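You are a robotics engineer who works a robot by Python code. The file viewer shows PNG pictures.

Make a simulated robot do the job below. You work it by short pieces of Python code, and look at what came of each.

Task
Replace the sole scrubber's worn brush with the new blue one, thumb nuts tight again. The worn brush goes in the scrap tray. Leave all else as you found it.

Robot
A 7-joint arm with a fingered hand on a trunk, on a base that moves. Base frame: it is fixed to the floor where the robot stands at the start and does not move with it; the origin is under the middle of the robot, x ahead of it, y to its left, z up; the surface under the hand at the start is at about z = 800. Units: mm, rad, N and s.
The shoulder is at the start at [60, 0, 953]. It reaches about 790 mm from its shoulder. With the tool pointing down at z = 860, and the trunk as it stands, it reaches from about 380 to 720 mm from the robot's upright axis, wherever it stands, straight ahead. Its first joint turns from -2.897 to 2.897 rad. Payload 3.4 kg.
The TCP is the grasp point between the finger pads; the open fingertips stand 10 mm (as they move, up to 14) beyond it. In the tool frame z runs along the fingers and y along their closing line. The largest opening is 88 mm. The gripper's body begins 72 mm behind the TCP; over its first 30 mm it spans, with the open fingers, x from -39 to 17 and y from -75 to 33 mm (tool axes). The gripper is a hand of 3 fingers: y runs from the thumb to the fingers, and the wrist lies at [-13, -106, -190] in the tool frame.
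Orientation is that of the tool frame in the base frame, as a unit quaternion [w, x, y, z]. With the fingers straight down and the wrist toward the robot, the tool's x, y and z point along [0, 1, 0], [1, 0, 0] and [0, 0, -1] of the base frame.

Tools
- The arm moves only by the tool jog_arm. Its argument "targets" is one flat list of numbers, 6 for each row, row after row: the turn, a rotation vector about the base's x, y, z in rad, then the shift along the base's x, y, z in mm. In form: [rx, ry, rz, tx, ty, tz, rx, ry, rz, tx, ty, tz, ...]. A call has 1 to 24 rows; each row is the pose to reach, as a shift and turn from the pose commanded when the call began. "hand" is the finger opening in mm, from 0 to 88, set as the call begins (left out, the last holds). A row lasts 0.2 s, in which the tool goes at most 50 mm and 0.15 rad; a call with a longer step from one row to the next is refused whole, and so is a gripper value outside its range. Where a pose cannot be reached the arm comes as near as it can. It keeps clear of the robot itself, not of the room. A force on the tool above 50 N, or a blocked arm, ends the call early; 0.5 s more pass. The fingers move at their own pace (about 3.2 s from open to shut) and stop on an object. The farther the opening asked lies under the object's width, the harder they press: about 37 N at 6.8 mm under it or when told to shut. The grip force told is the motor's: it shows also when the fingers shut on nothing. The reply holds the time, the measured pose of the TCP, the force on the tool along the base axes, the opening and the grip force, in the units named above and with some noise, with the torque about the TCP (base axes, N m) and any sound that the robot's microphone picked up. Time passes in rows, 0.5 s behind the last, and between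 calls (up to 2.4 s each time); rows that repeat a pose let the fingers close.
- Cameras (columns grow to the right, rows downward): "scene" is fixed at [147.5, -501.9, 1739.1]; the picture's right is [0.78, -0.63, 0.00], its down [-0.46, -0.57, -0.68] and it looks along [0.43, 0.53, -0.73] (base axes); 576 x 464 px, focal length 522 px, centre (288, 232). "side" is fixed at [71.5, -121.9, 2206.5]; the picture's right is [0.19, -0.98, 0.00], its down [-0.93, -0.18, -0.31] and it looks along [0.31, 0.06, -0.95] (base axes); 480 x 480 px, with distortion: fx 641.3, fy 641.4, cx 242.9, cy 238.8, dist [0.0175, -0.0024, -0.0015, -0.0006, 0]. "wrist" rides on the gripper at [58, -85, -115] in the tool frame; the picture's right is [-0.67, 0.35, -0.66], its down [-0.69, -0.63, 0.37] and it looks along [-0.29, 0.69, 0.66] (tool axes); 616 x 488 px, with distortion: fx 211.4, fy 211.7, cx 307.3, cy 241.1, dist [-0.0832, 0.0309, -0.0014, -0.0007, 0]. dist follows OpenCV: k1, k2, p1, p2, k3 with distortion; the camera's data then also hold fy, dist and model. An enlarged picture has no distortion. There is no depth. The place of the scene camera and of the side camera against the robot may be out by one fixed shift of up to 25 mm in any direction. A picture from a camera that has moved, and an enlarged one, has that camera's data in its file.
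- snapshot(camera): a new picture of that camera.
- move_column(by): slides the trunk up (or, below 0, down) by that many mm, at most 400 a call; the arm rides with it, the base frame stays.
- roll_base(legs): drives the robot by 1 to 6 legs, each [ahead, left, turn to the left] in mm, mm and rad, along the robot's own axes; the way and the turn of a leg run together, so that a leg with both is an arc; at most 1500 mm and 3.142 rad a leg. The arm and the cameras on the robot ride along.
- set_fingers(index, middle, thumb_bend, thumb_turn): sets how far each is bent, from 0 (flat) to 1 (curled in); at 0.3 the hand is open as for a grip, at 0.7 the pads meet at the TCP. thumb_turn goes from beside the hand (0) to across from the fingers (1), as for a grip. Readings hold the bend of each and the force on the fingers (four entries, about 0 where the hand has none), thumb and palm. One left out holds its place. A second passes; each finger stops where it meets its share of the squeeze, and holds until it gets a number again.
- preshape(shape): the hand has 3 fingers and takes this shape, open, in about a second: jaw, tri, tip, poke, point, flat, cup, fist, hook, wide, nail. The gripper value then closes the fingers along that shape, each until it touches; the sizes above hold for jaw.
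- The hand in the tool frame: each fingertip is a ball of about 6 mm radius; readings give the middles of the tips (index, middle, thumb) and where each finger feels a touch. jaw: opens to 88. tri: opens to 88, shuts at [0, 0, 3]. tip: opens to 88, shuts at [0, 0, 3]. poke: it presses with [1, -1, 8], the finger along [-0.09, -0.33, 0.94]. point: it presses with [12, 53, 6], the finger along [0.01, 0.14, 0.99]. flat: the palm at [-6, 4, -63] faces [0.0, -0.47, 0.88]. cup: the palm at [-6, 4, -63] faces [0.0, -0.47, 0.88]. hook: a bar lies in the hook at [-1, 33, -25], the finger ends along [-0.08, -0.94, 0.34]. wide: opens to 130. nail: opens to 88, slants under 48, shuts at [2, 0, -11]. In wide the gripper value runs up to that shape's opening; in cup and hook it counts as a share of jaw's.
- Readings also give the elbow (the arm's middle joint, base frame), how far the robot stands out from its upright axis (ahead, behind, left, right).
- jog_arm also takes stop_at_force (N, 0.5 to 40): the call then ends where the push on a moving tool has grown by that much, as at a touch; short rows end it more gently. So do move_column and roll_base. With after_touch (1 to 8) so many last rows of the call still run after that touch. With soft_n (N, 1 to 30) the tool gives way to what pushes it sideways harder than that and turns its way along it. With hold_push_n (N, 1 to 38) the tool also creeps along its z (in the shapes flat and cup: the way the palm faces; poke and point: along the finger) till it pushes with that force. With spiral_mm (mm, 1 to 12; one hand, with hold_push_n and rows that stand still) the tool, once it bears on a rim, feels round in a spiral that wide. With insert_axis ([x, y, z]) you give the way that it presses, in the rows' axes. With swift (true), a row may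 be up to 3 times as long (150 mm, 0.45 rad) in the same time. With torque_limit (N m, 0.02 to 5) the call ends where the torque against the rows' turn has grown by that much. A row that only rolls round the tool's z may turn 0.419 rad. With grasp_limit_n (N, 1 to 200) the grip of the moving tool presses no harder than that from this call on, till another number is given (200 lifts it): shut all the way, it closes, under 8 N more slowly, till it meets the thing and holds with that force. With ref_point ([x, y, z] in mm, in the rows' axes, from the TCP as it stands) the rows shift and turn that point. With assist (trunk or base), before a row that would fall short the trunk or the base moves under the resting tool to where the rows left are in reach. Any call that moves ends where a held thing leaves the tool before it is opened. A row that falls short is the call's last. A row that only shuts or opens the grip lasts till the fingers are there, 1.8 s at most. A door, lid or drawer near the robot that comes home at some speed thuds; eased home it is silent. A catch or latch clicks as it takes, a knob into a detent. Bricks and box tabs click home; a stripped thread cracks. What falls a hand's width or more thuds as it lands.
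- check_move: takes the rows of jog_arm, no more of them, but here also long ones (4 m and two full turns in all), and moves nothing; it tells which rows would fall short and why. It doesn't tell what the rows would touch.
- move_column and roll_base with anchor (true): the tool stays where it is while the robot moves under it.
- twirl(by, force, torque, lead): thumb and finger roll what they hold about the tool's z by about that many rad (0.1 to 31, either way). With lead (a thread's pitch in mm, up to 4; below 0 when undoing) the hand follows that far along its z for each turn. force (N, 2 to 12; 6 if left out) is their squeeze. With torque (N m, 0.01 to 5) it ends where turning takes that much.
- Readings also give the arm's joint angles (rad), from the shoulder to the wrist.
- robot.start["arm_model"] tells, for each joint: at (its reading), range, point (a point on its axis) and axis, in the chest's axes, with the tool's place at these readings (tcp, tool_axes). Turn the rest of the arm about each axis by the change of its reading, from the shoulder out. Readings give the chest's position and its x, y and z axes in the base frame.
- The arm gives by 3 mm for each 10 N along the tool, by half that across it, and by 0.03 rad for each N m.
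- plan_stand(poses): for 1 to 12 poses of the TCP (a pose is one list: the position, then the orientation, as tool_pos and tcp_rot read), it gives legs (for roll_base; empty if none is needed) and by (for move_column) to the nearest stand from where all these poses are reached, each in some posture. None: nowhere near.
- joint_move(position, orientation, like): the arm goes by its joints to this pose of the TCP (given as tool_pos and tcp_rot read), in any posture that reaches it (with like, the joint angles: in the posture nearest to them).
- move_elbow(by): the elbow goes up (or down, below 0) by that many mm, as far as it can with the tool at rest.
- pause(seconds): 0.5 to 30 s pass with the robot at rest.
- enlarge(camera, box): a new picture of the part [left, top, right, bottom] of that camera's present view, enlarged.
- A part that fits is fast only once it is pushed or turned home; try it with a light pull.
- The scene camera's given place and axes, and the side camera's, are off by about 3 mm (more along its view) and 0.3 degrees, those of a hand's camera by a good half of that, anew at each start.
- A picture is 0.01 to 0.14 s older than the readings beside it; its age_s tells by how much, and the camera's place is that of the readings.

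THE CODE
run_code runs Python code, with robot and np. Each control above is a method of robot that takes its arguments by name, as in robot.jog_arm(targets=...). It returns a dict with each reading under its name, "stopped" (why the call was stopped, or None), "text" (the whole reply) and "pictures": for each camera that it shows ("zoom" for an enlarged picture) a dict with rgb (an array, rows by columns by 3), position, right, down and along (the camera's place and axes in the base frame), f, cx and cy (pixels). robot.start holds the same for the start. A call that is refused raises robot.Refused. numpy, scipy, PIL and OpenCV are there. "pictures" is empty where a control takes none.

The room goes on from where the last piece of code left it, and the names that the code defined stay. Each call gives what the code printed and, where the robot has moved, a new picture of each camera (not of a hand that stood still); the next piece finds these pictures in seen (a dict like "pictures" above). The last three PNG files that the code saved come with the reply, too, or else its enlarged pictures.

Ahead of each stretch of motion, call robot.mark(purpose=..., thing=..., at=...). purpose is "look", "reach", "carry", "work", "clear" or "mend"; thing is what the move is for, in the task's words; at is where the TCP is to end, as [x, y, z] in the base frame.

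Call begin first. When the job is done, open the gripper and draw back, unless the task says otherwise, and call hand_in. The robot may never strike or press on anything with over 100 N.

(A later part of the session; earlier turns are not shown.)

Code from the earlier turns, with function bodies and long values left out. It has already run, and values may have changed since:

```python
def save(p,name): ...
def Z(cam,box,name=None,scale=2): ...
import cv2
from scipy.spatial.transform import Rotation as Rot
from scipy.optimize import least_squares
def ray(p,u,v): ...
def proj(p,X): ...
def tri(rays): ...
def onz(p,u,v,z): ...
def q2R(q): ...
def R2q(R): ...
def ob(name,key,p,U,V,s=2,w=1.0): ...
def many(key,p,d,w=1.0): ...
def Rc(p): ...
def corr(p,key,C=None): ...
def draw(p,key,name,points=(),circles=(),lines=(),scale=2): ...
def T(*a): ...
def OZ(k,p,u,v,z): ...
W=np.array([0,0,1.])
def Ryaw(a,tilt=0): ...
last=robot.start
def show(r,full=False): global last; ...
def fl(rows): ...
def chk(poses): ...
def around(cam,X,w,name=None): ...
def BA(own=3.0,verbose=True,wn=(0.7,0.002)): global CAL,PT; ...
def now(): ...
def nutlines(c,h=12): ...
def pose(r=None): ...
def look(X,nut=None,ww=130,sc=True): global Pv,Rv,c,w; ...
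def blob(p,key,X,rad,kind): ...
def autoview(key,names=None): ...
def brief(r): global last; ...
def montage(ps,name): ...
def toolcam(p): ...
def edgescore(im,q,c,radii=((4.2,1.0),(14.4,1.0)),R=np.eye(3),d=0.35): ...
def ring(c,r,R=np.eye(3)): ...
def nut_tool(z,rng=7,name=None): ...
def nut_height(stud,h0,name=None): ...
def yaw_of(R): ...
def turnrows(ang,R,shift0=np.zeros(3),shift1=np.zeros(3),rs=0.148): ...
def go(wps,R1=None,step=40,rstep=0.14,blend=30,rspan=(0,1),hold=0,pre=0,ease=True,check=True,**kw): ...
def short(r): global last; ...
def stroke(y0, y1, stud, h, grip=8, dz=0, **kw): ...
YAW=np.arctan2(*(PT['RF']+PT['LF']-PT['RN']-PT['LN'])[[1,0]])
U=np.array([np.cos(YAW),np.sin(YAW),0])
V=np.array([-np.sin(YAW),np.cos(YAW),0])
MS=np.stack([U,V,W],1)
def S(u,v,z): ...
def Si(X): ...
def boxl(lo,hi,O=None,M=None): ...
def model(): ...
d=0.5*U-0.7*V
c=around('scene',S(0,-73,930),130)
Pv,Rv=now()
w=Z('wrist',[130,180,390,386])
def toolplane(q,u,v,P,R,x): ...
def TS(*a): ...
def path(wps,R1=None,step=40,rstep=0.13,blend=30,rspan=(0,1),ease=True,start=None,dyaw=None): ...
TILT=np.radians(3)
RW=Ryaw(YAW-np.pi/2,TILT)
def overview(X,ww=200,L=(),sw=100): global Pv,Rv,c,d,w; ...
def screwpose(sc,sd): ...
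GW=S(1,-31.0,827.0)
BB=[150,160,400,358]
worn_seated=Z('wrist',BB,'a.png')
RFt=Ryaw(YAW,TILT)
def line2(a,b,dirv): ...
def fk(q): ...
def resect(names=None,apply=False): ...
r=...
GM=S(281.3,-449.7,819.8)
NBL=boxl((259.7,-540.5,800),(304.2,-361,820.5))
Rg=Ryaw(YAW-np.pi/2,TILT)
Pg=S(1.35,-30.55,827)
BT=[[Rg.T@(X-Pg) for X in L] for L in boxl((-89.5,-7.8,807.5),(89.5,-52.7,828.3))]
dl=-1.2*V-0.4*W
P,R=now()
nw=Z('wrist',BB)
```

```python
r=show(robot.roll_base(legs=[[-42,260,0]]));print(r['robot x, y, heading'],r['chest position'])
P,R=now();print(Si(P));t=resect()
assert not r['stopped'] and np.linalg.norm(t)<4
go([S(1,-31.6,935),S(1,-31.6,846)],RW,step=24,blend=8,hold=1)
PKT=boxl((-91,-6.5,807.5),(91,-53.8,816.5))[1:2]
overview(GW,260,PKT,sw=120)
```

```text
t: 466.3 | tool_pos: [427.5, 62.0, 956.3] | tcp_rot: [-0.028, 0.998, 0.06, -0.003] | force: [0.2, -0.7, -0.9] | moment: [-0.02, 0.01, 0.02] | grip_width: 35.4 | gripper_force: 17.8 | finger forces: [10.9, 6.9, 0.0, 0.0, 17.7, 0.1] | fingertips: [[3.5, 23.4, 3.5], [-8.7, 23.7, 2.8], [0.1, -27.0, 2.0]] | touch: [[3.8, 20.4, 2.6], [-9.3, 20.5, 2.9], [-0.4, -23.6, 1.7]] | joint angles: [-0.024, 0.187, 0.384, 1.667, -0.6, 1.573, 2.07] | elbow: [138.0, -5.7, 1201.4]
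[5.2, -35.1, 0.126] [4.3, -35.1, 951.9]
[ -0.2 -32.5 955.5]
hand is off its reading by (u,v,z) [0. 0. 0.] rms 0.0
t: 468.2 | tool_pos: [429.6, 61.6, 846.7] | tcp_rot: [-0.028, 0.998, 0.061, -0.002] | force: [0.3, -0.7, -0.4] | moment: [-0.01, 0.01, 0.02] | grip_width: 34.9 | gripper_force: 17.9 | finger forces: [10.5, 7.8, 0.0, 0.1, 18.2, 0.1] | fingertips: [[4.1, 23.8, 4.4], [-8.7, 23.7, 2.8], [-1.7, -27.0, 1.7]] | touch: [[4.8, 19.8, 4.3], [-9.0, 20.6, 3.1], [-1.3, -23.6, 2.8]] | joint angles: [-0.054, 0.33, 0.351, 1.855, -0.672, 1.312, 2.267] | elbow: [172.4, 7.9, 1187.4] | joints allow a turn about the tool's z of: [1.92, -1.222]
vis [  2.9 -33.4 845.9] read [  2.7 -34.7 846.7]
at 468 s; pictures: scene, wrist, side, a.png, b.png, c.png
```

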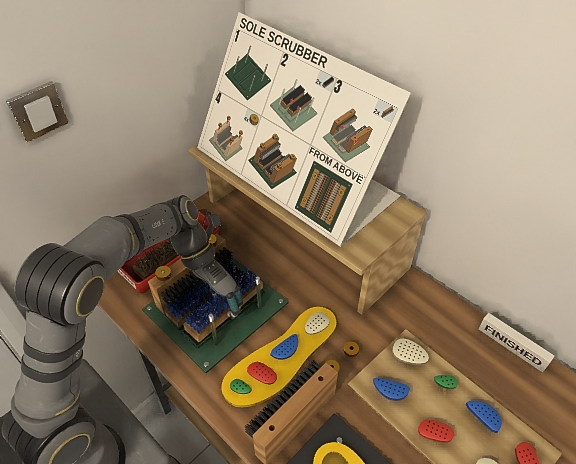

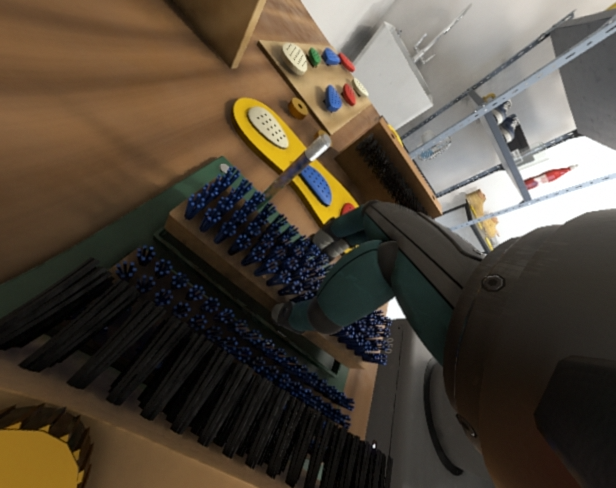

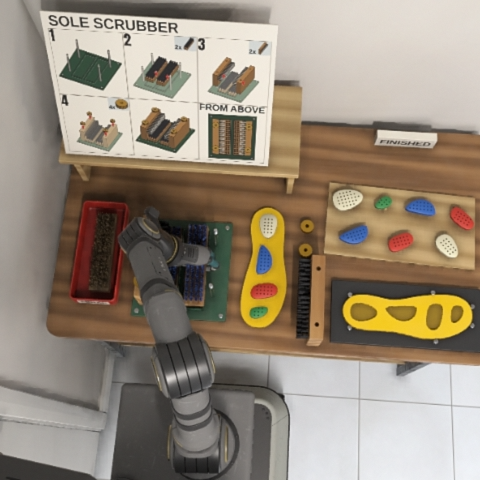

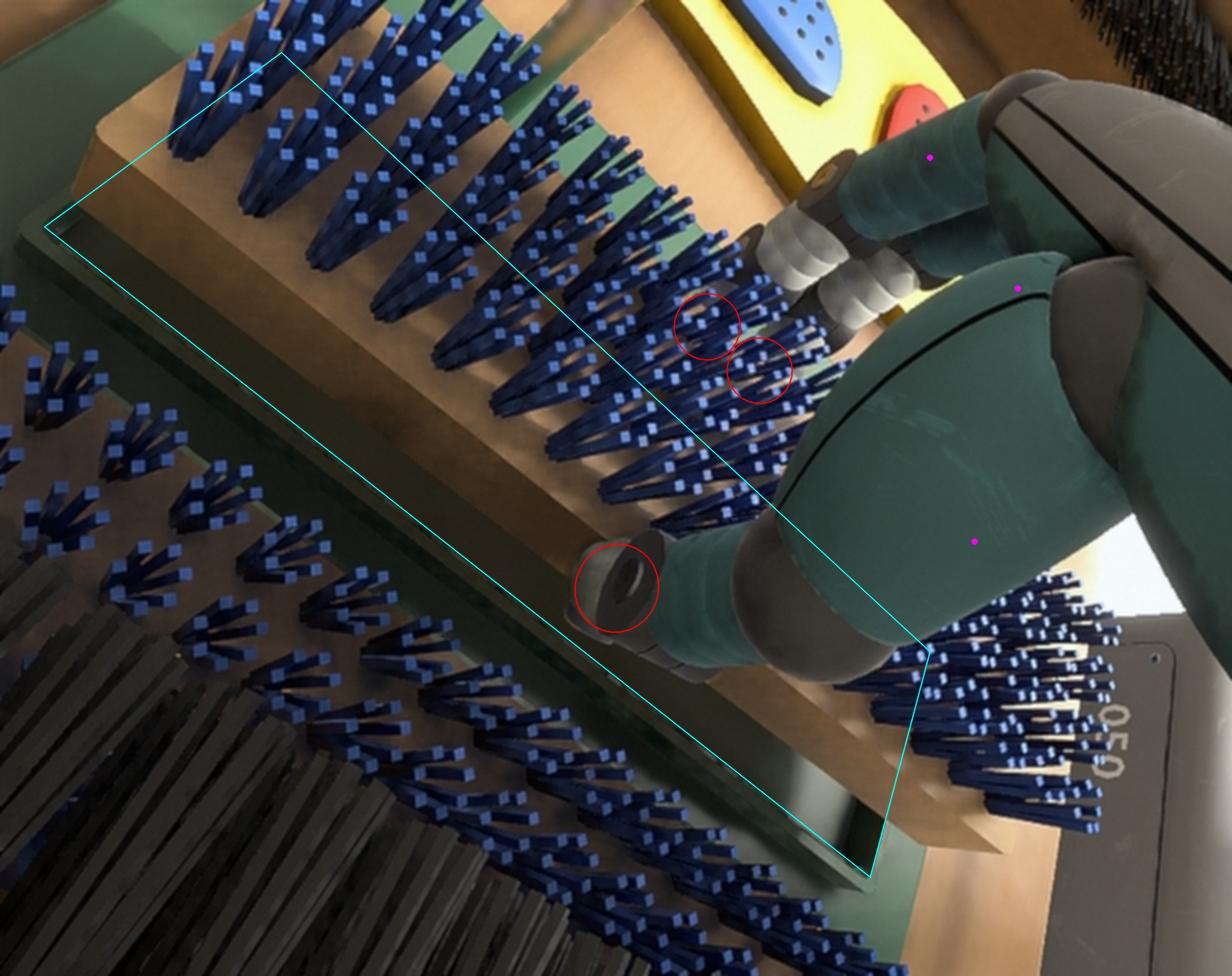

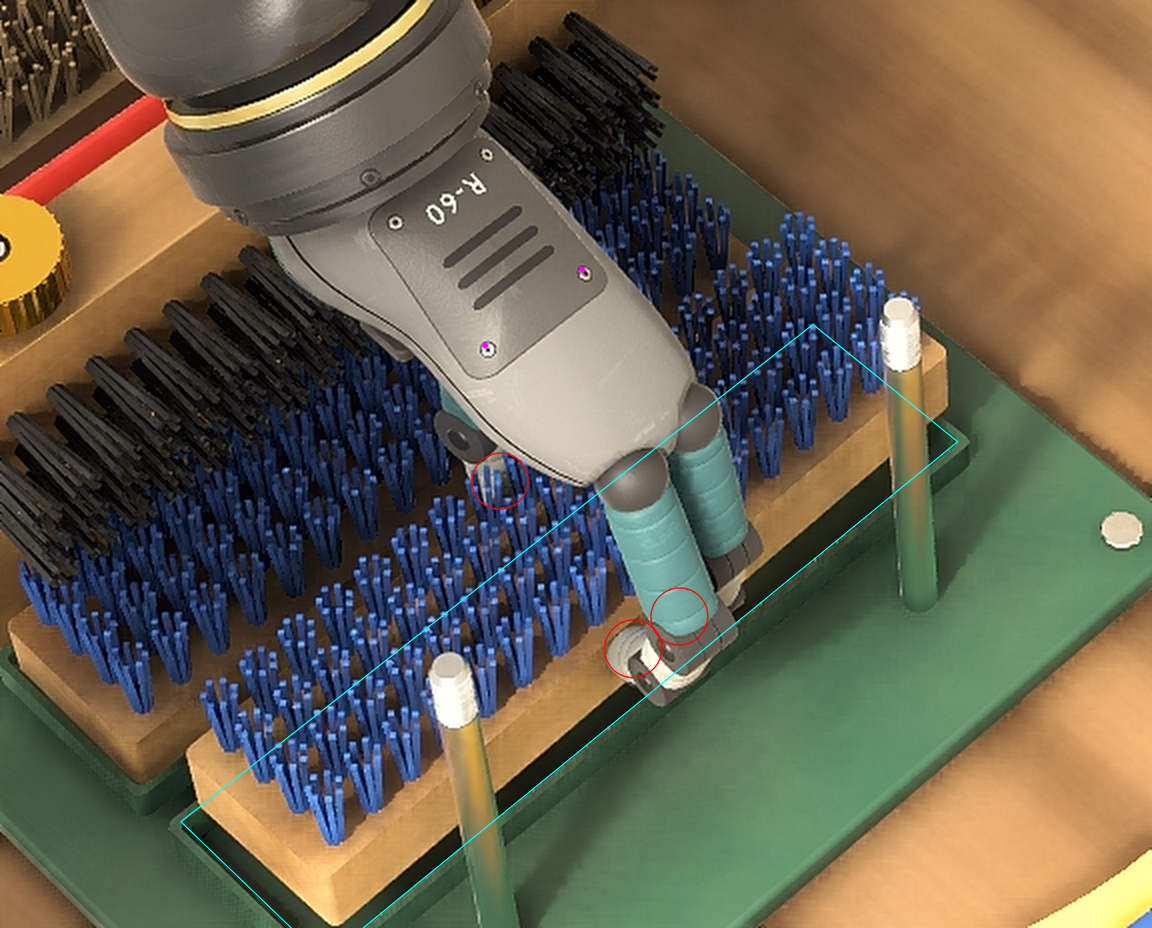

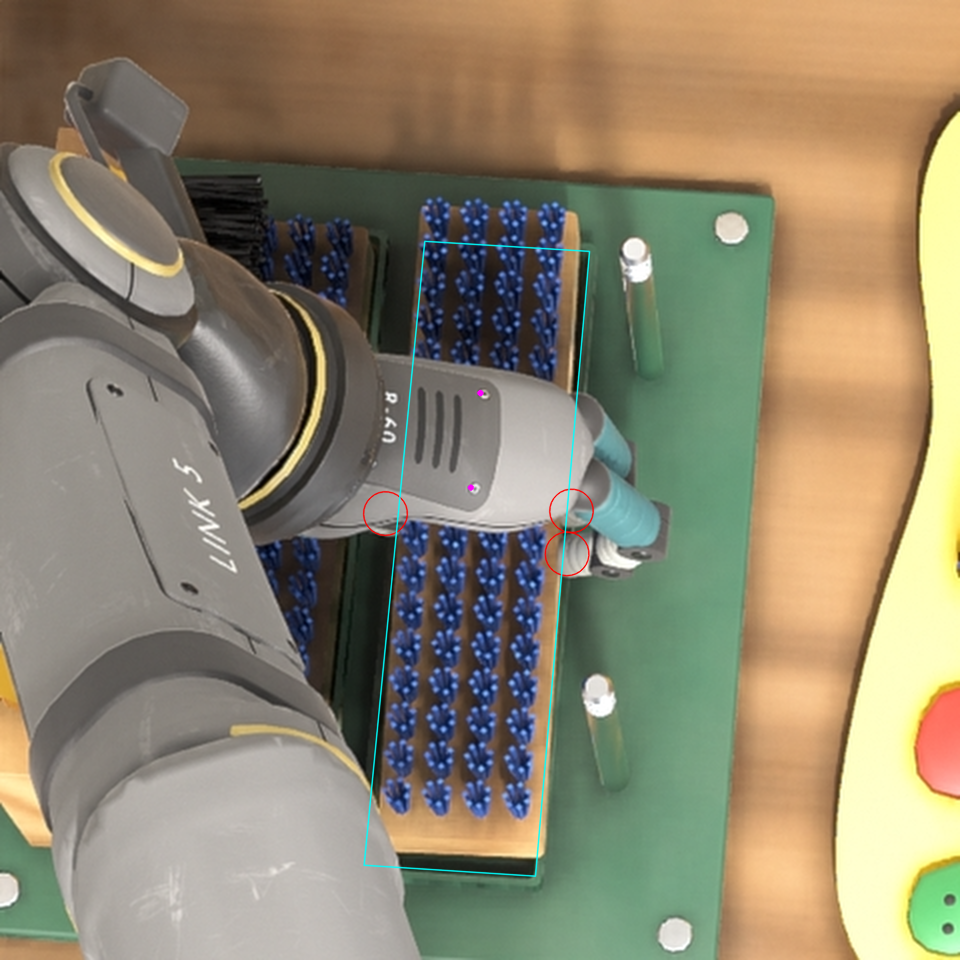

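```python
Pt=screwpose([(585,273.5),(488,349.5)],[(484,394),(474,489)])
print('near right bottom',TS(('side',d,543,858),('scene',c,335,926)),'near right top',TS(('side',d,540,832),('scene',c,329,872)))
print('far right top',TS(('side',d,578,212),('scene',c,948,346)))
print('far right bottom on z',[Si(OZ('scene',c,949,407,z)) for z in (825,827)],'near left top',Si(OZ('scene',c,185,751,847)))
LB=boxl((-88,-9.8,826.3),(91.3,-54.4,847))
z1=around('scene',S(-70,-35,830),96);draw(z1,'scene','a.png',lines=LB+PKT)
z2=around('side',S(-40,-35,830),80);draw(z2,'side','b.png',lines=LB[:2]+PKT)
z3=around('scene',S(60,-35,830),96);draw(z3,'scene','c.png',lines=LB+PKT)
```

```text
[  2.9 -34.3 845.6] [0. 0.]
[  2.8 -34.1 845.3] [0. 0.]
near right bottom (array([-88.5, -56.5, 829.7]), array([0.2, 0.2])) near right top (array([-86.1, -56.5, 848.6]), array([0.5, 0.5]))
far right top (array([ 90.9, -52.4, 850.5]), array([0.1, 0.1]))
far right bottom on z [array([ 92.2, -50.2, 825. ]), array([ 91.2, -51.3, 827. ])] near left top [-88.6 -12.  847. ]
at 468 s; pictures: a.png, b.png, c.png
```

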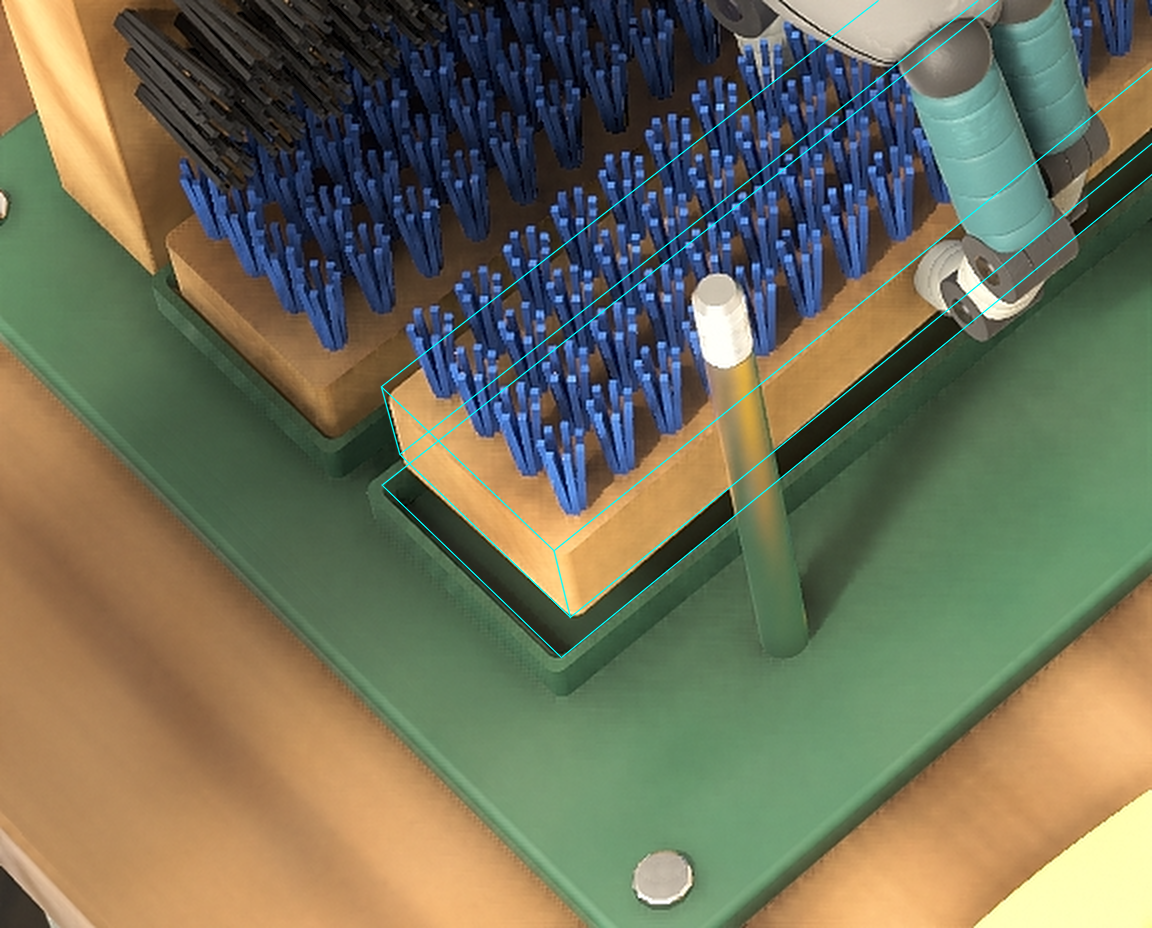

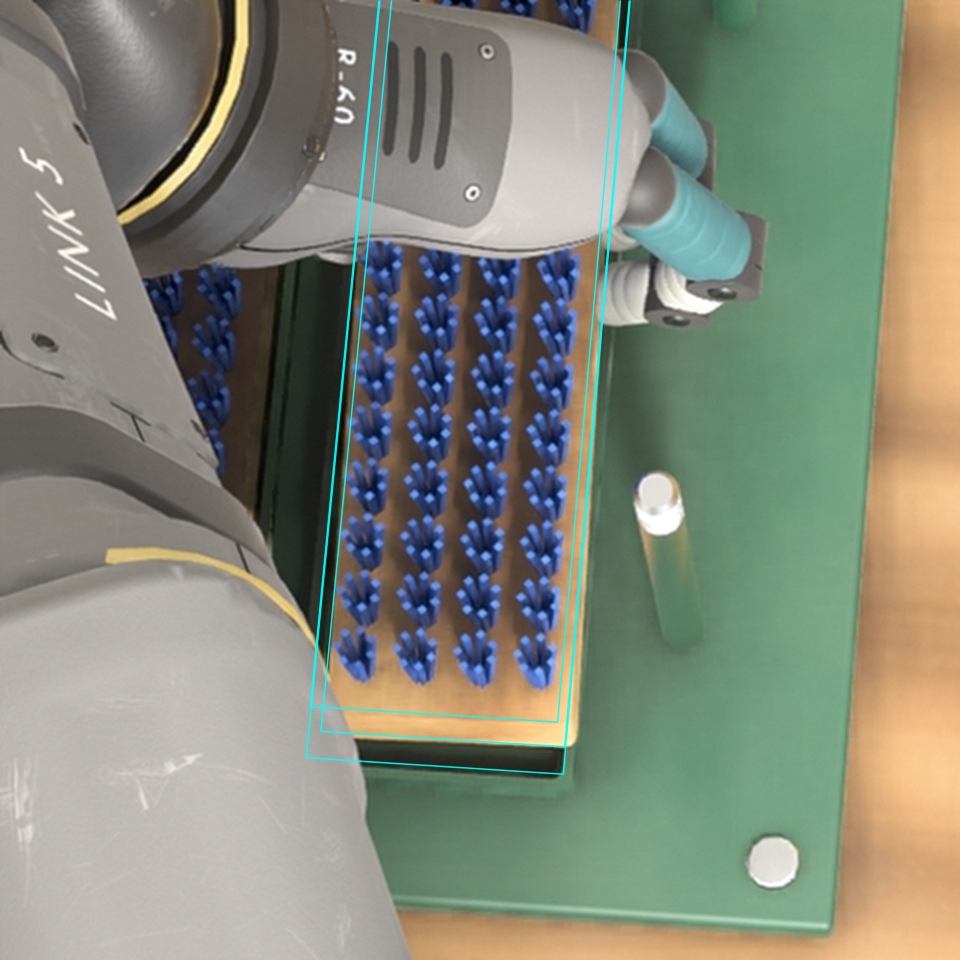

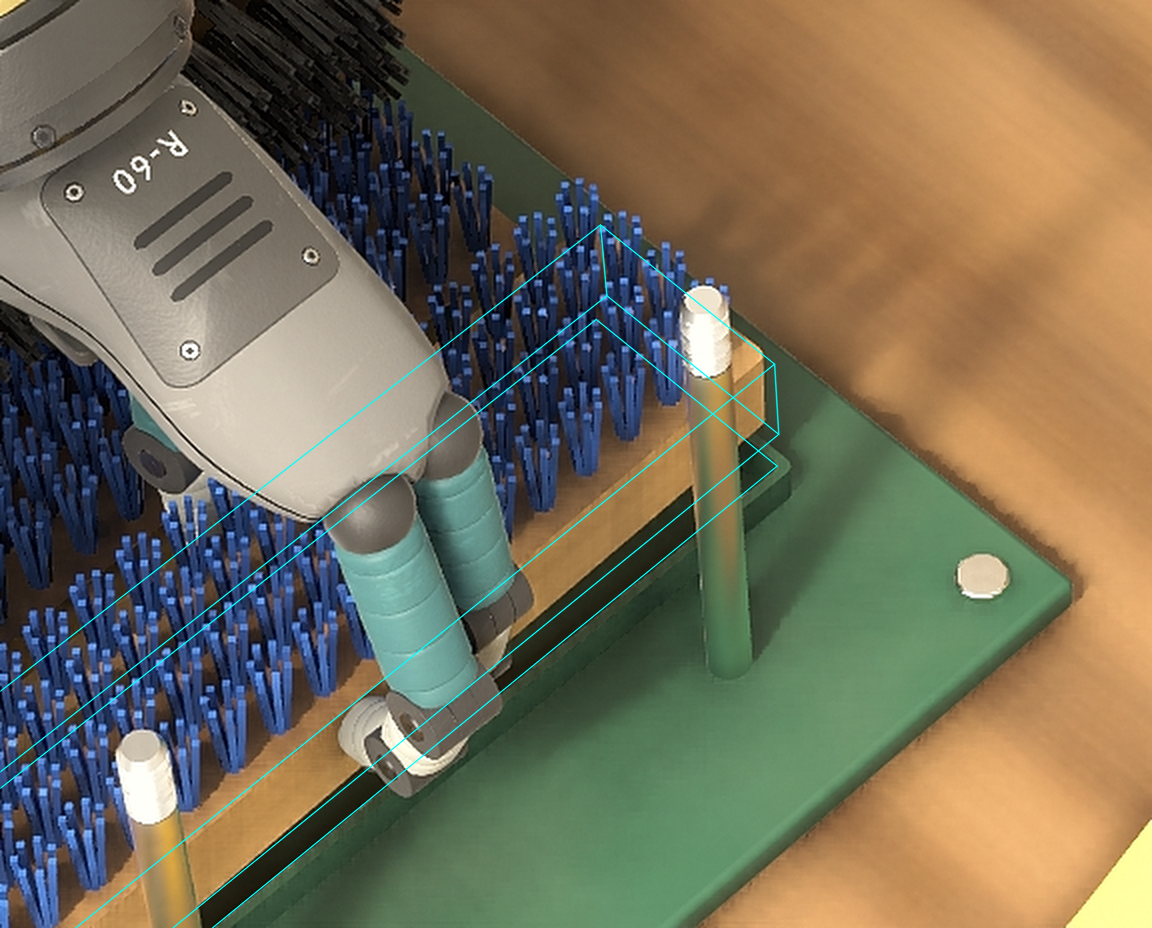

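```python
def fitbox(views,half,O,M,iters=5,rad=(3,2,1.5,1,1),prior=(3,.03)):
    # box centred at O with axes M; silhouette edges only; views: (pic,key)
    half=np.array(half,float);O0=np.array(O,float);M0=M.copy();x=np.zeros(6)
    ims=[cv2.GaussianBlur(np.asarray(p['rgb']).astype(np.float32),(0,0),.7) for p,k in views];qs=[corr(p,k) if k else p for p,k in views]
    def X(x,b): return O0+x[:3]+(Rot.from_rotvec(x[3:]).as_matrix()@M0@np.asarray(b).T).T
    for it in range(iters):
        obs=[];Mc=Rot.from_rotvec(x[3:]).as_matrix()@M0
        for vi,(im,q) in enumerate(zip(ims,qs)):
            cb=Mc.T@(q['position']-O0-x[:3])
            for ax in range(3):
                a1,a2=[a for a in range(3) if a!=ax]
                for s1 in(1,-1):
                    for s2 in(1,-1):
                        f1=cb[a1]*s1>half[a1];f2=cb[a2]*s2>half[a2]
                        if f1==f2: continue
                        for t in np.arange(-half[ax]+4,half[ax]-3.9,2.0):
                            b=np.zeros(3);b[ax]=t;b[a1]=s1*half[a1];b[a2]=s2*half[a2];b2=b.copy();b2[ax]+=1
                            p0,p1,pc=proj(q,X(x,[b,b2,np.zeros(3)]));tt=(p1-p0)/np.linalg.norm(p1-p0);n=np.array([-tt[1],tt[0]]);n*=np.sign(n@(p0-pc))
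                            sc=q['f']/((X(x,b)-q['position'])@q['along']);s=np.arange(-rad[it]*sc-1,rad[it]*sc+1.01,.25)
                            pp=p0-.5+s[:,None]*n
                            if pp.min()<2 or pp[:,0].max()>im.shape[1]-3 or pp[:,1].max()>im.shape[0]-3: continue
                            v=cv2.remap(im,pp[None,:,0].astype(np.float32),pp[None,:,1].astype(np.float32),cv2.INTER_LINEAR)[0]
                            g=np.linalg.norm(v[8:]-v[:-8],axis=1);inn=v[:-8]
                            g=g*((inn[:,0]>inn[:,1]*1.1)&(inn[:,1]>inn[:,2]*1.15))
                            j=g.argmax()
                            if g[j]>25 and 0<j<len(g)-1: obs.append((vi,b,n,p0+s[j+4]*n,sc))
        G=[(qs[vi],np.array([o[1] for o in obs if o[0]==vi]),np.array([o[2] for o in obs if o[0]==vi]),np.array([o[3] for o in obs if o[0]==vi]),np.array([o[4] for o in obs if o[0]==vi])) for vi in {o[0] for o in obs}]
        def res(x): return np.concatenate([((np.atleast_2d(proj(q,X(x,B)))-Pp)*N).sum(1)/sc/.3 for q,B,N,Pp,sc in G]+[x[:3]/prior[0],x[3:]/prior[1]])
        s=least_squares(res,x,loss='cauchy',x_scale=[1,1,1,.01,.01,.01]);x=s.x
    Mc=Rot.from_rotvec(x[3:]).as_matrix()@M0
    print('n',len(obs),'med',(np.median(abs(s.fun))*.3).round(2),'centre',Si(O0+x[:3]),'rot deg (u,v,z)',np.degrees(Rot.from_matrix(MS.T@Mc).as_rotvec()).round(2))
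    return O0+x[:3],Mc
HB=np.array([89.5,22.3,10.3])
z4=around('side',S(55,-35,830),80)
vs=[(z1,'scene'),(z3,'scene'),(z2,'side'),(z4,'side')]
Ob,Mb=fitbox(vs,HB,S(1.3,-32,838),MS@Rot.from_rotvec([0,0,.024]).as_matrix())
Ob2,Mb2=fitbox(vs+[(w,'wrist')],HB,Ob,Mb)
LB=boxl(-HB,HB,Ob,Mb)
draw(z1,'scene','a.png',lines=LB);draw(z4,'side','b.png',lines=LB[:2]+PKT);draw(w,'wrist','c.png',lines=LB)
```

```text
n 322 med 0.08 centre [  0.3 -32.4 839.6] rot deg (u,v,z) [2.49 0.28 1.6 ]
n 364 med 0.11 centre [  0.4 -32.3 839.4] rot deg (u,v,z) [2.4  0.08 1.56]
at 468 s; pictures: a.png, b.png, c.png
```

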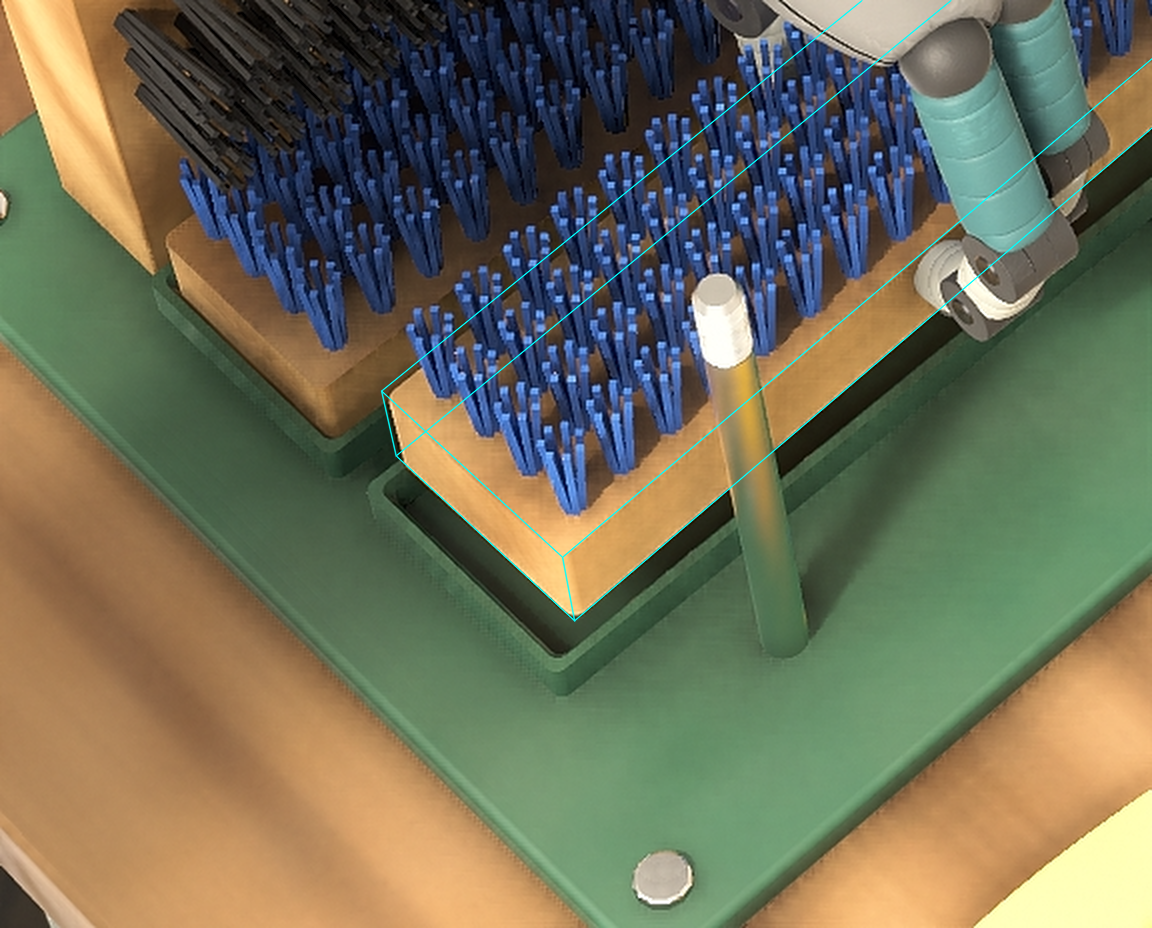

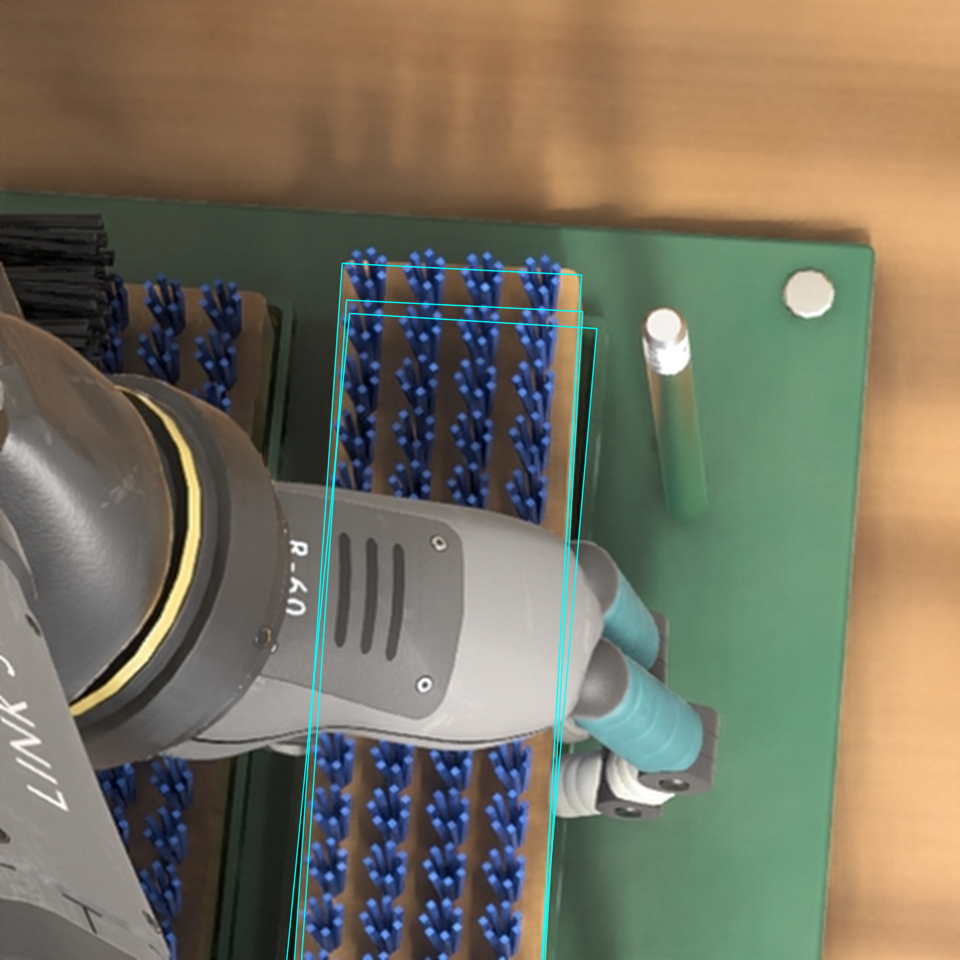

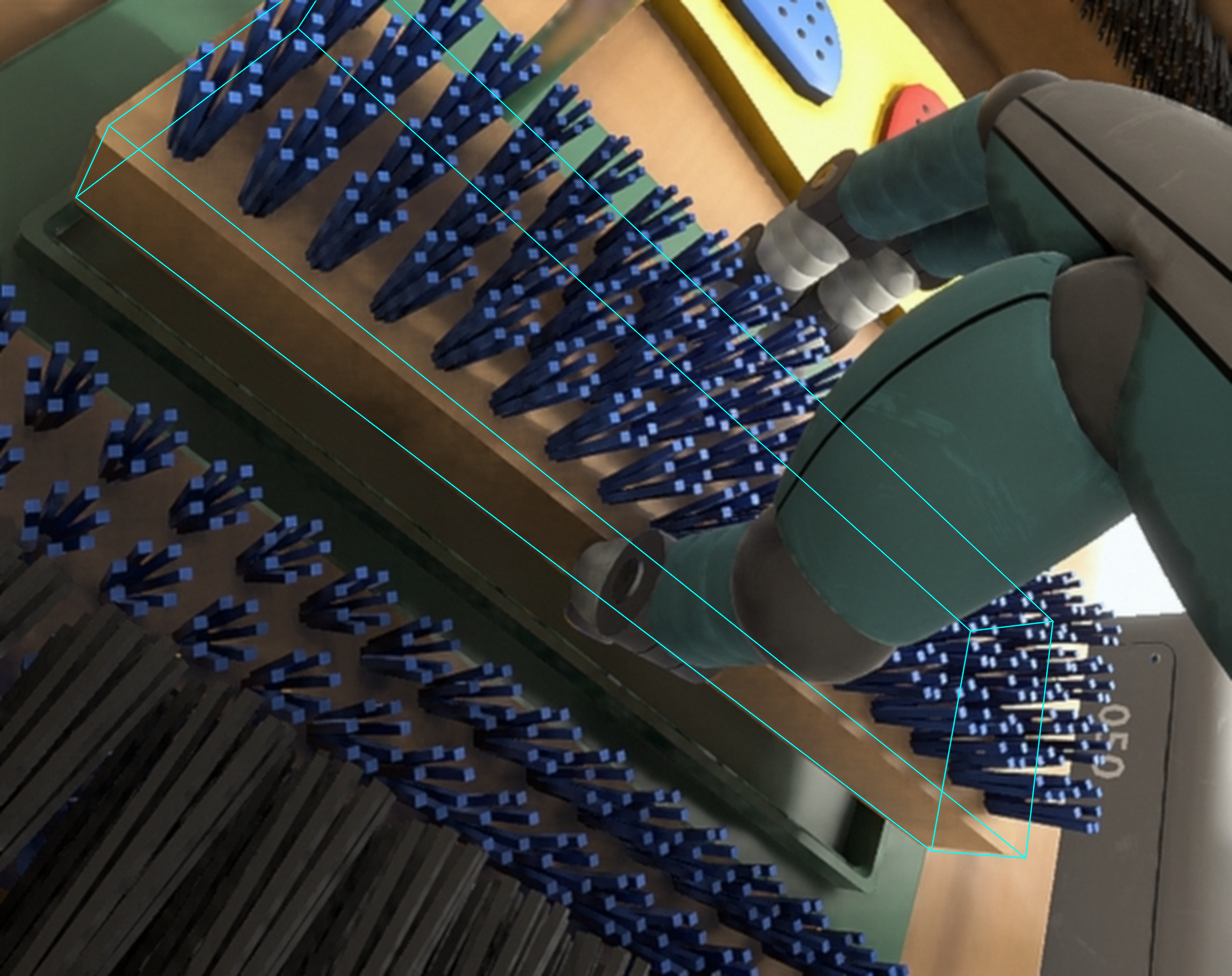

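```python
HB=np.array([90,22.1,10.1])
Ob=S(0.8,-32.3,838.4);a=np.radians(-1.55)
dl=S(0,-30.15,829.4)-Ob+(Rot.from_rotvec([0,0,a]).apply(Pt-Ob)-(Pt-Ob))
show(robot.jog_arm(targets=fl([np.r_[0,0,a*g,dl[:2]*g,dl[2]*f] for f,g in ((.3,.7),(.7,1),(1,1))])))
def brushviews(z):
    return [(around('scene',S(-70,-35,z),96),'scene'),(around('scene',S(60,-35,z),96),'scene'),(around('side',S(-40,-35,z),80),'side'),(around('side',S(55,-35,z),80),'side')]
vs=brushviews(825)
Ob,Mb=fitbox(vs,HB,S(0,-30.15,829.4),MS,prior=(3,np.array([.003,.01,.03])))
LB=boxl(-HB,HB,Ob,Mb)
draw(vs[0][0],'scene','a.png',lines=LB[:1]+PKT);draw(vs[2][0],'side','b.png',lines=LB[:1]+PKT);draw(vs[1][0],'scene','c.png',lines=LB[:1]+PKT)
```

```text
t: 469.3 | tool_pos: [428.5, 66.3, 837.1] | tcp_rot: [-0.028, 0.998, 0.05, -0.003] | force: [0.4, 0.2, -0.7] | moment: [-0.01, 0.0, 0.01] | grip_width: 34.9 | gripper_force: 18.0 | finger forces: [11.2, 7.0, 0.0, 0.0, 18.3, 0.0] | fingertips: [[4.9, 22.9, 3.4], [-8.7, 23.7, 2.8], [0.7, -28.1, 2.6]] | touch: [[5.1, 19.8, 3.9], [-10.2, 21.1, 3.1], [-0.1, -23.5, 1.6]] | joint angles: [-0.07, 0.36, 0.349, 1.85, -0.674, 1.311, 2.311] | elbow: [179.0, 8.6, 1183.6] | joints allow a turn about the tool's z of: [1.92, -1.396]
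n 310 med 0.07 centre [  0.8 -27.8 828.9] rot deg (u,v,z) [ 1.11 -0.1  -0.58]
at 469 s; pictures: scene, wrist, side, a.png, b.png, c.png
```

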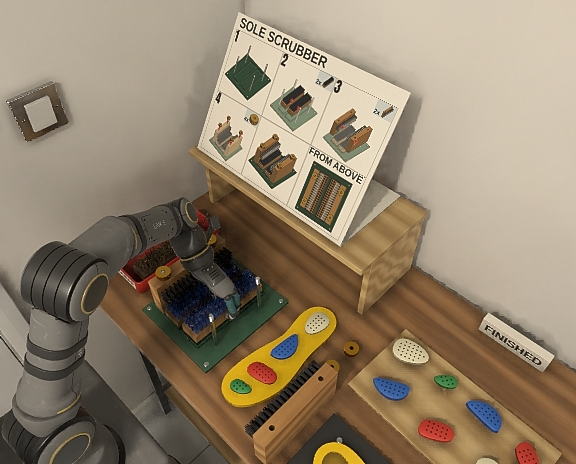

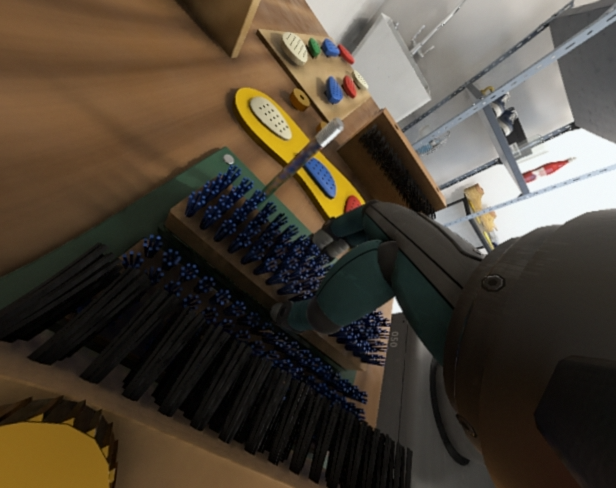

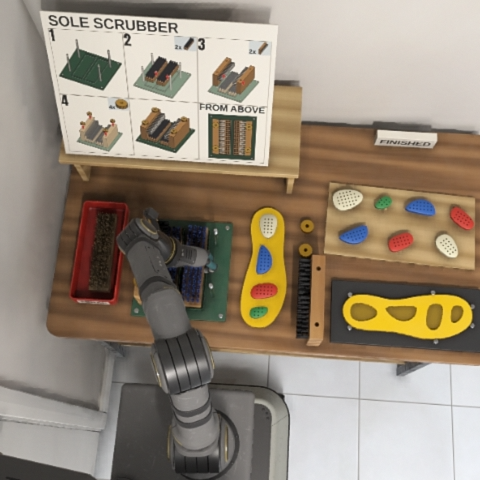

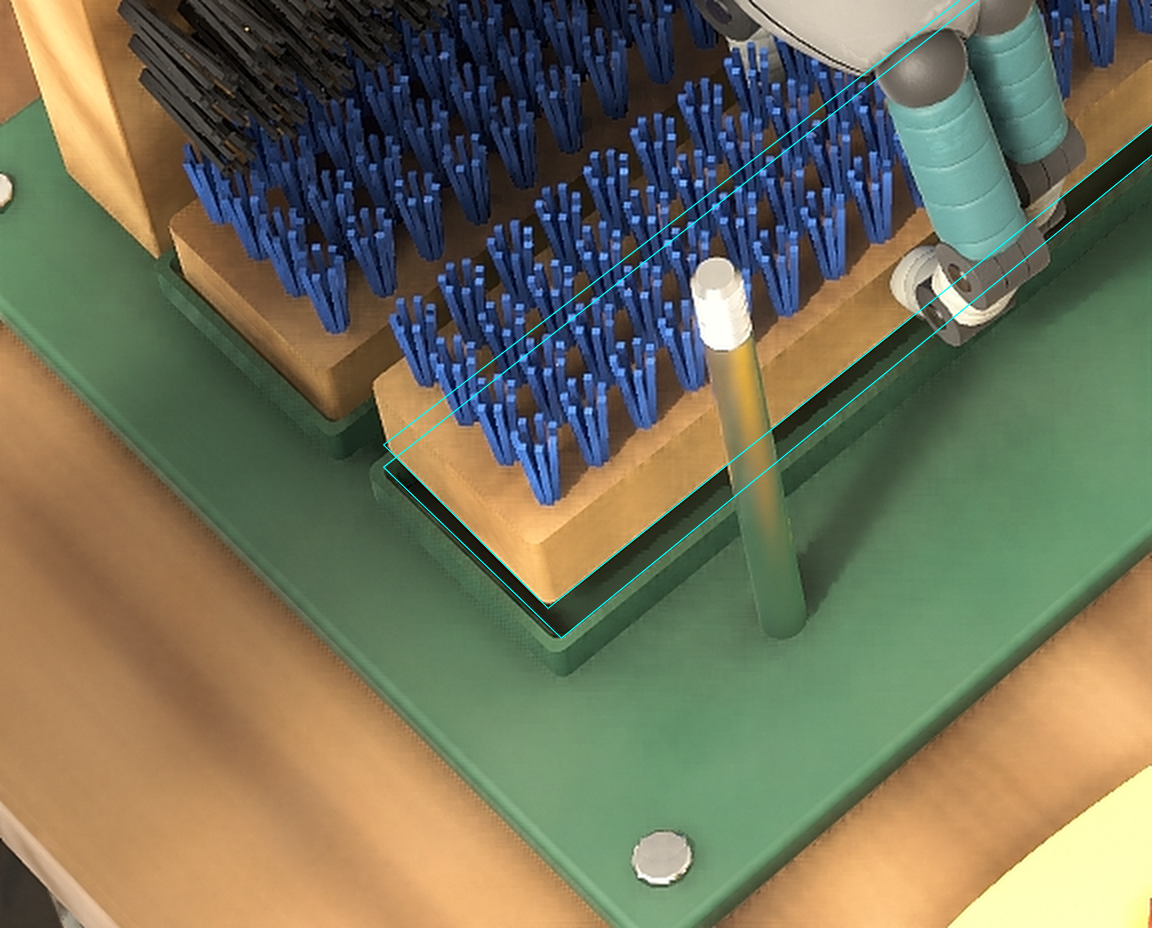

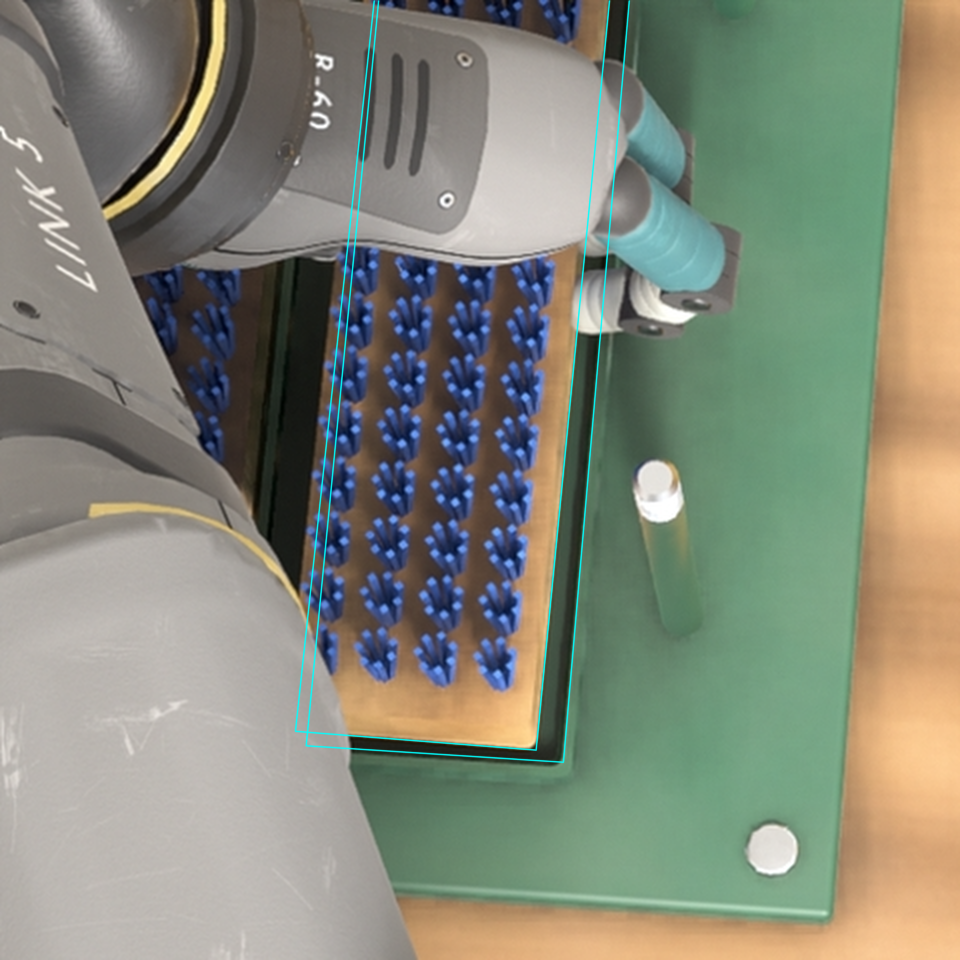

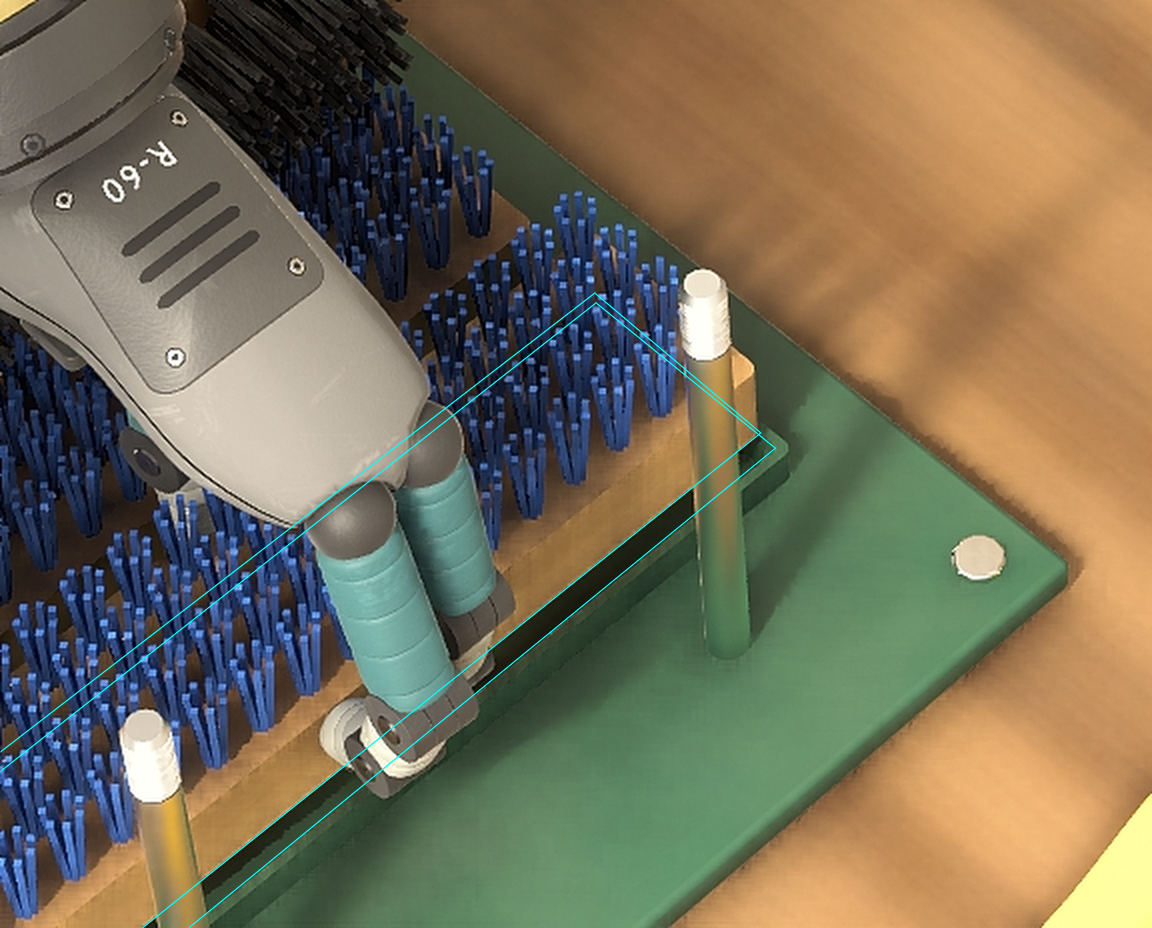

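```python
a=np.radians(0.45);dl=-0.5*U-1.6*V
r=show(robot.jog_arm(targets=fl([np.r_[0,0,a,dl[:2],-z] for z in (0.3,1.2,2.5,4.5,7,9.5,11.5,13)]),stop_at_force=3))
vs=brushviews(825);z=now()[0][2]-7.3;print(z)
Ob,Mb=fitbox(vs,HB,S(0,-30.15,z),MS,prior=(3,np.array([.003,.01,.03])))
LB=boxl(-HB,HB,Ob,Mb)
draw(vs[0][0],'scene','a.png',lines=LB[1:2]);draw(vs[2][0],'side','b.png',lines=LB[1:2]);draw(vs[1][0],'scene','c.png',lines=LB[1:2])
```

```text
t: 471.6 | tool_pos: [427.0, 64.7, 827.0] | tcp_rot: [-0.027, 0.998, 0.054, -0.003] | force: [1.6, -1.7, -1.0] | moment: [-0.05, -0.04, 0.05] | grip_width: 35.0 | gripper_force: 18.3 | finger forces: [11.7, 9.0, 0.0, 0.0, 17.7, 0.0] | fingertips: [[5.2, 23.7, 3.1], [-8.7, 23.7, 2.8], [0.7, -28.1, 2.6]] | touch: [[5.9, 21.2, 3.8], [-9.7, 21.0, 3.9], [0.3, -24.1, 2.0]] | joint angles: [-0.073, 0.37, 0.342, 1.873, -0.686, 1.283, 2.323] | elbow: [181.9, 8.0, 1183.6] | joints allow a turn about the tool's z of: [1.92, -1.396] | stopped in row 8: the force on the tool changed by as much as was asked; the commanded pose now lies on the row's line, as far along as the tool got
818.7095495243012
n 261 med 0.08 centre [ -0.2 -29.9 822.7] rot deg (u,v,z) [ 1.3  -0.21 -0.15]
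at 472 s; pictures: scene, wrist, side, a.png, b.png, c.png
```

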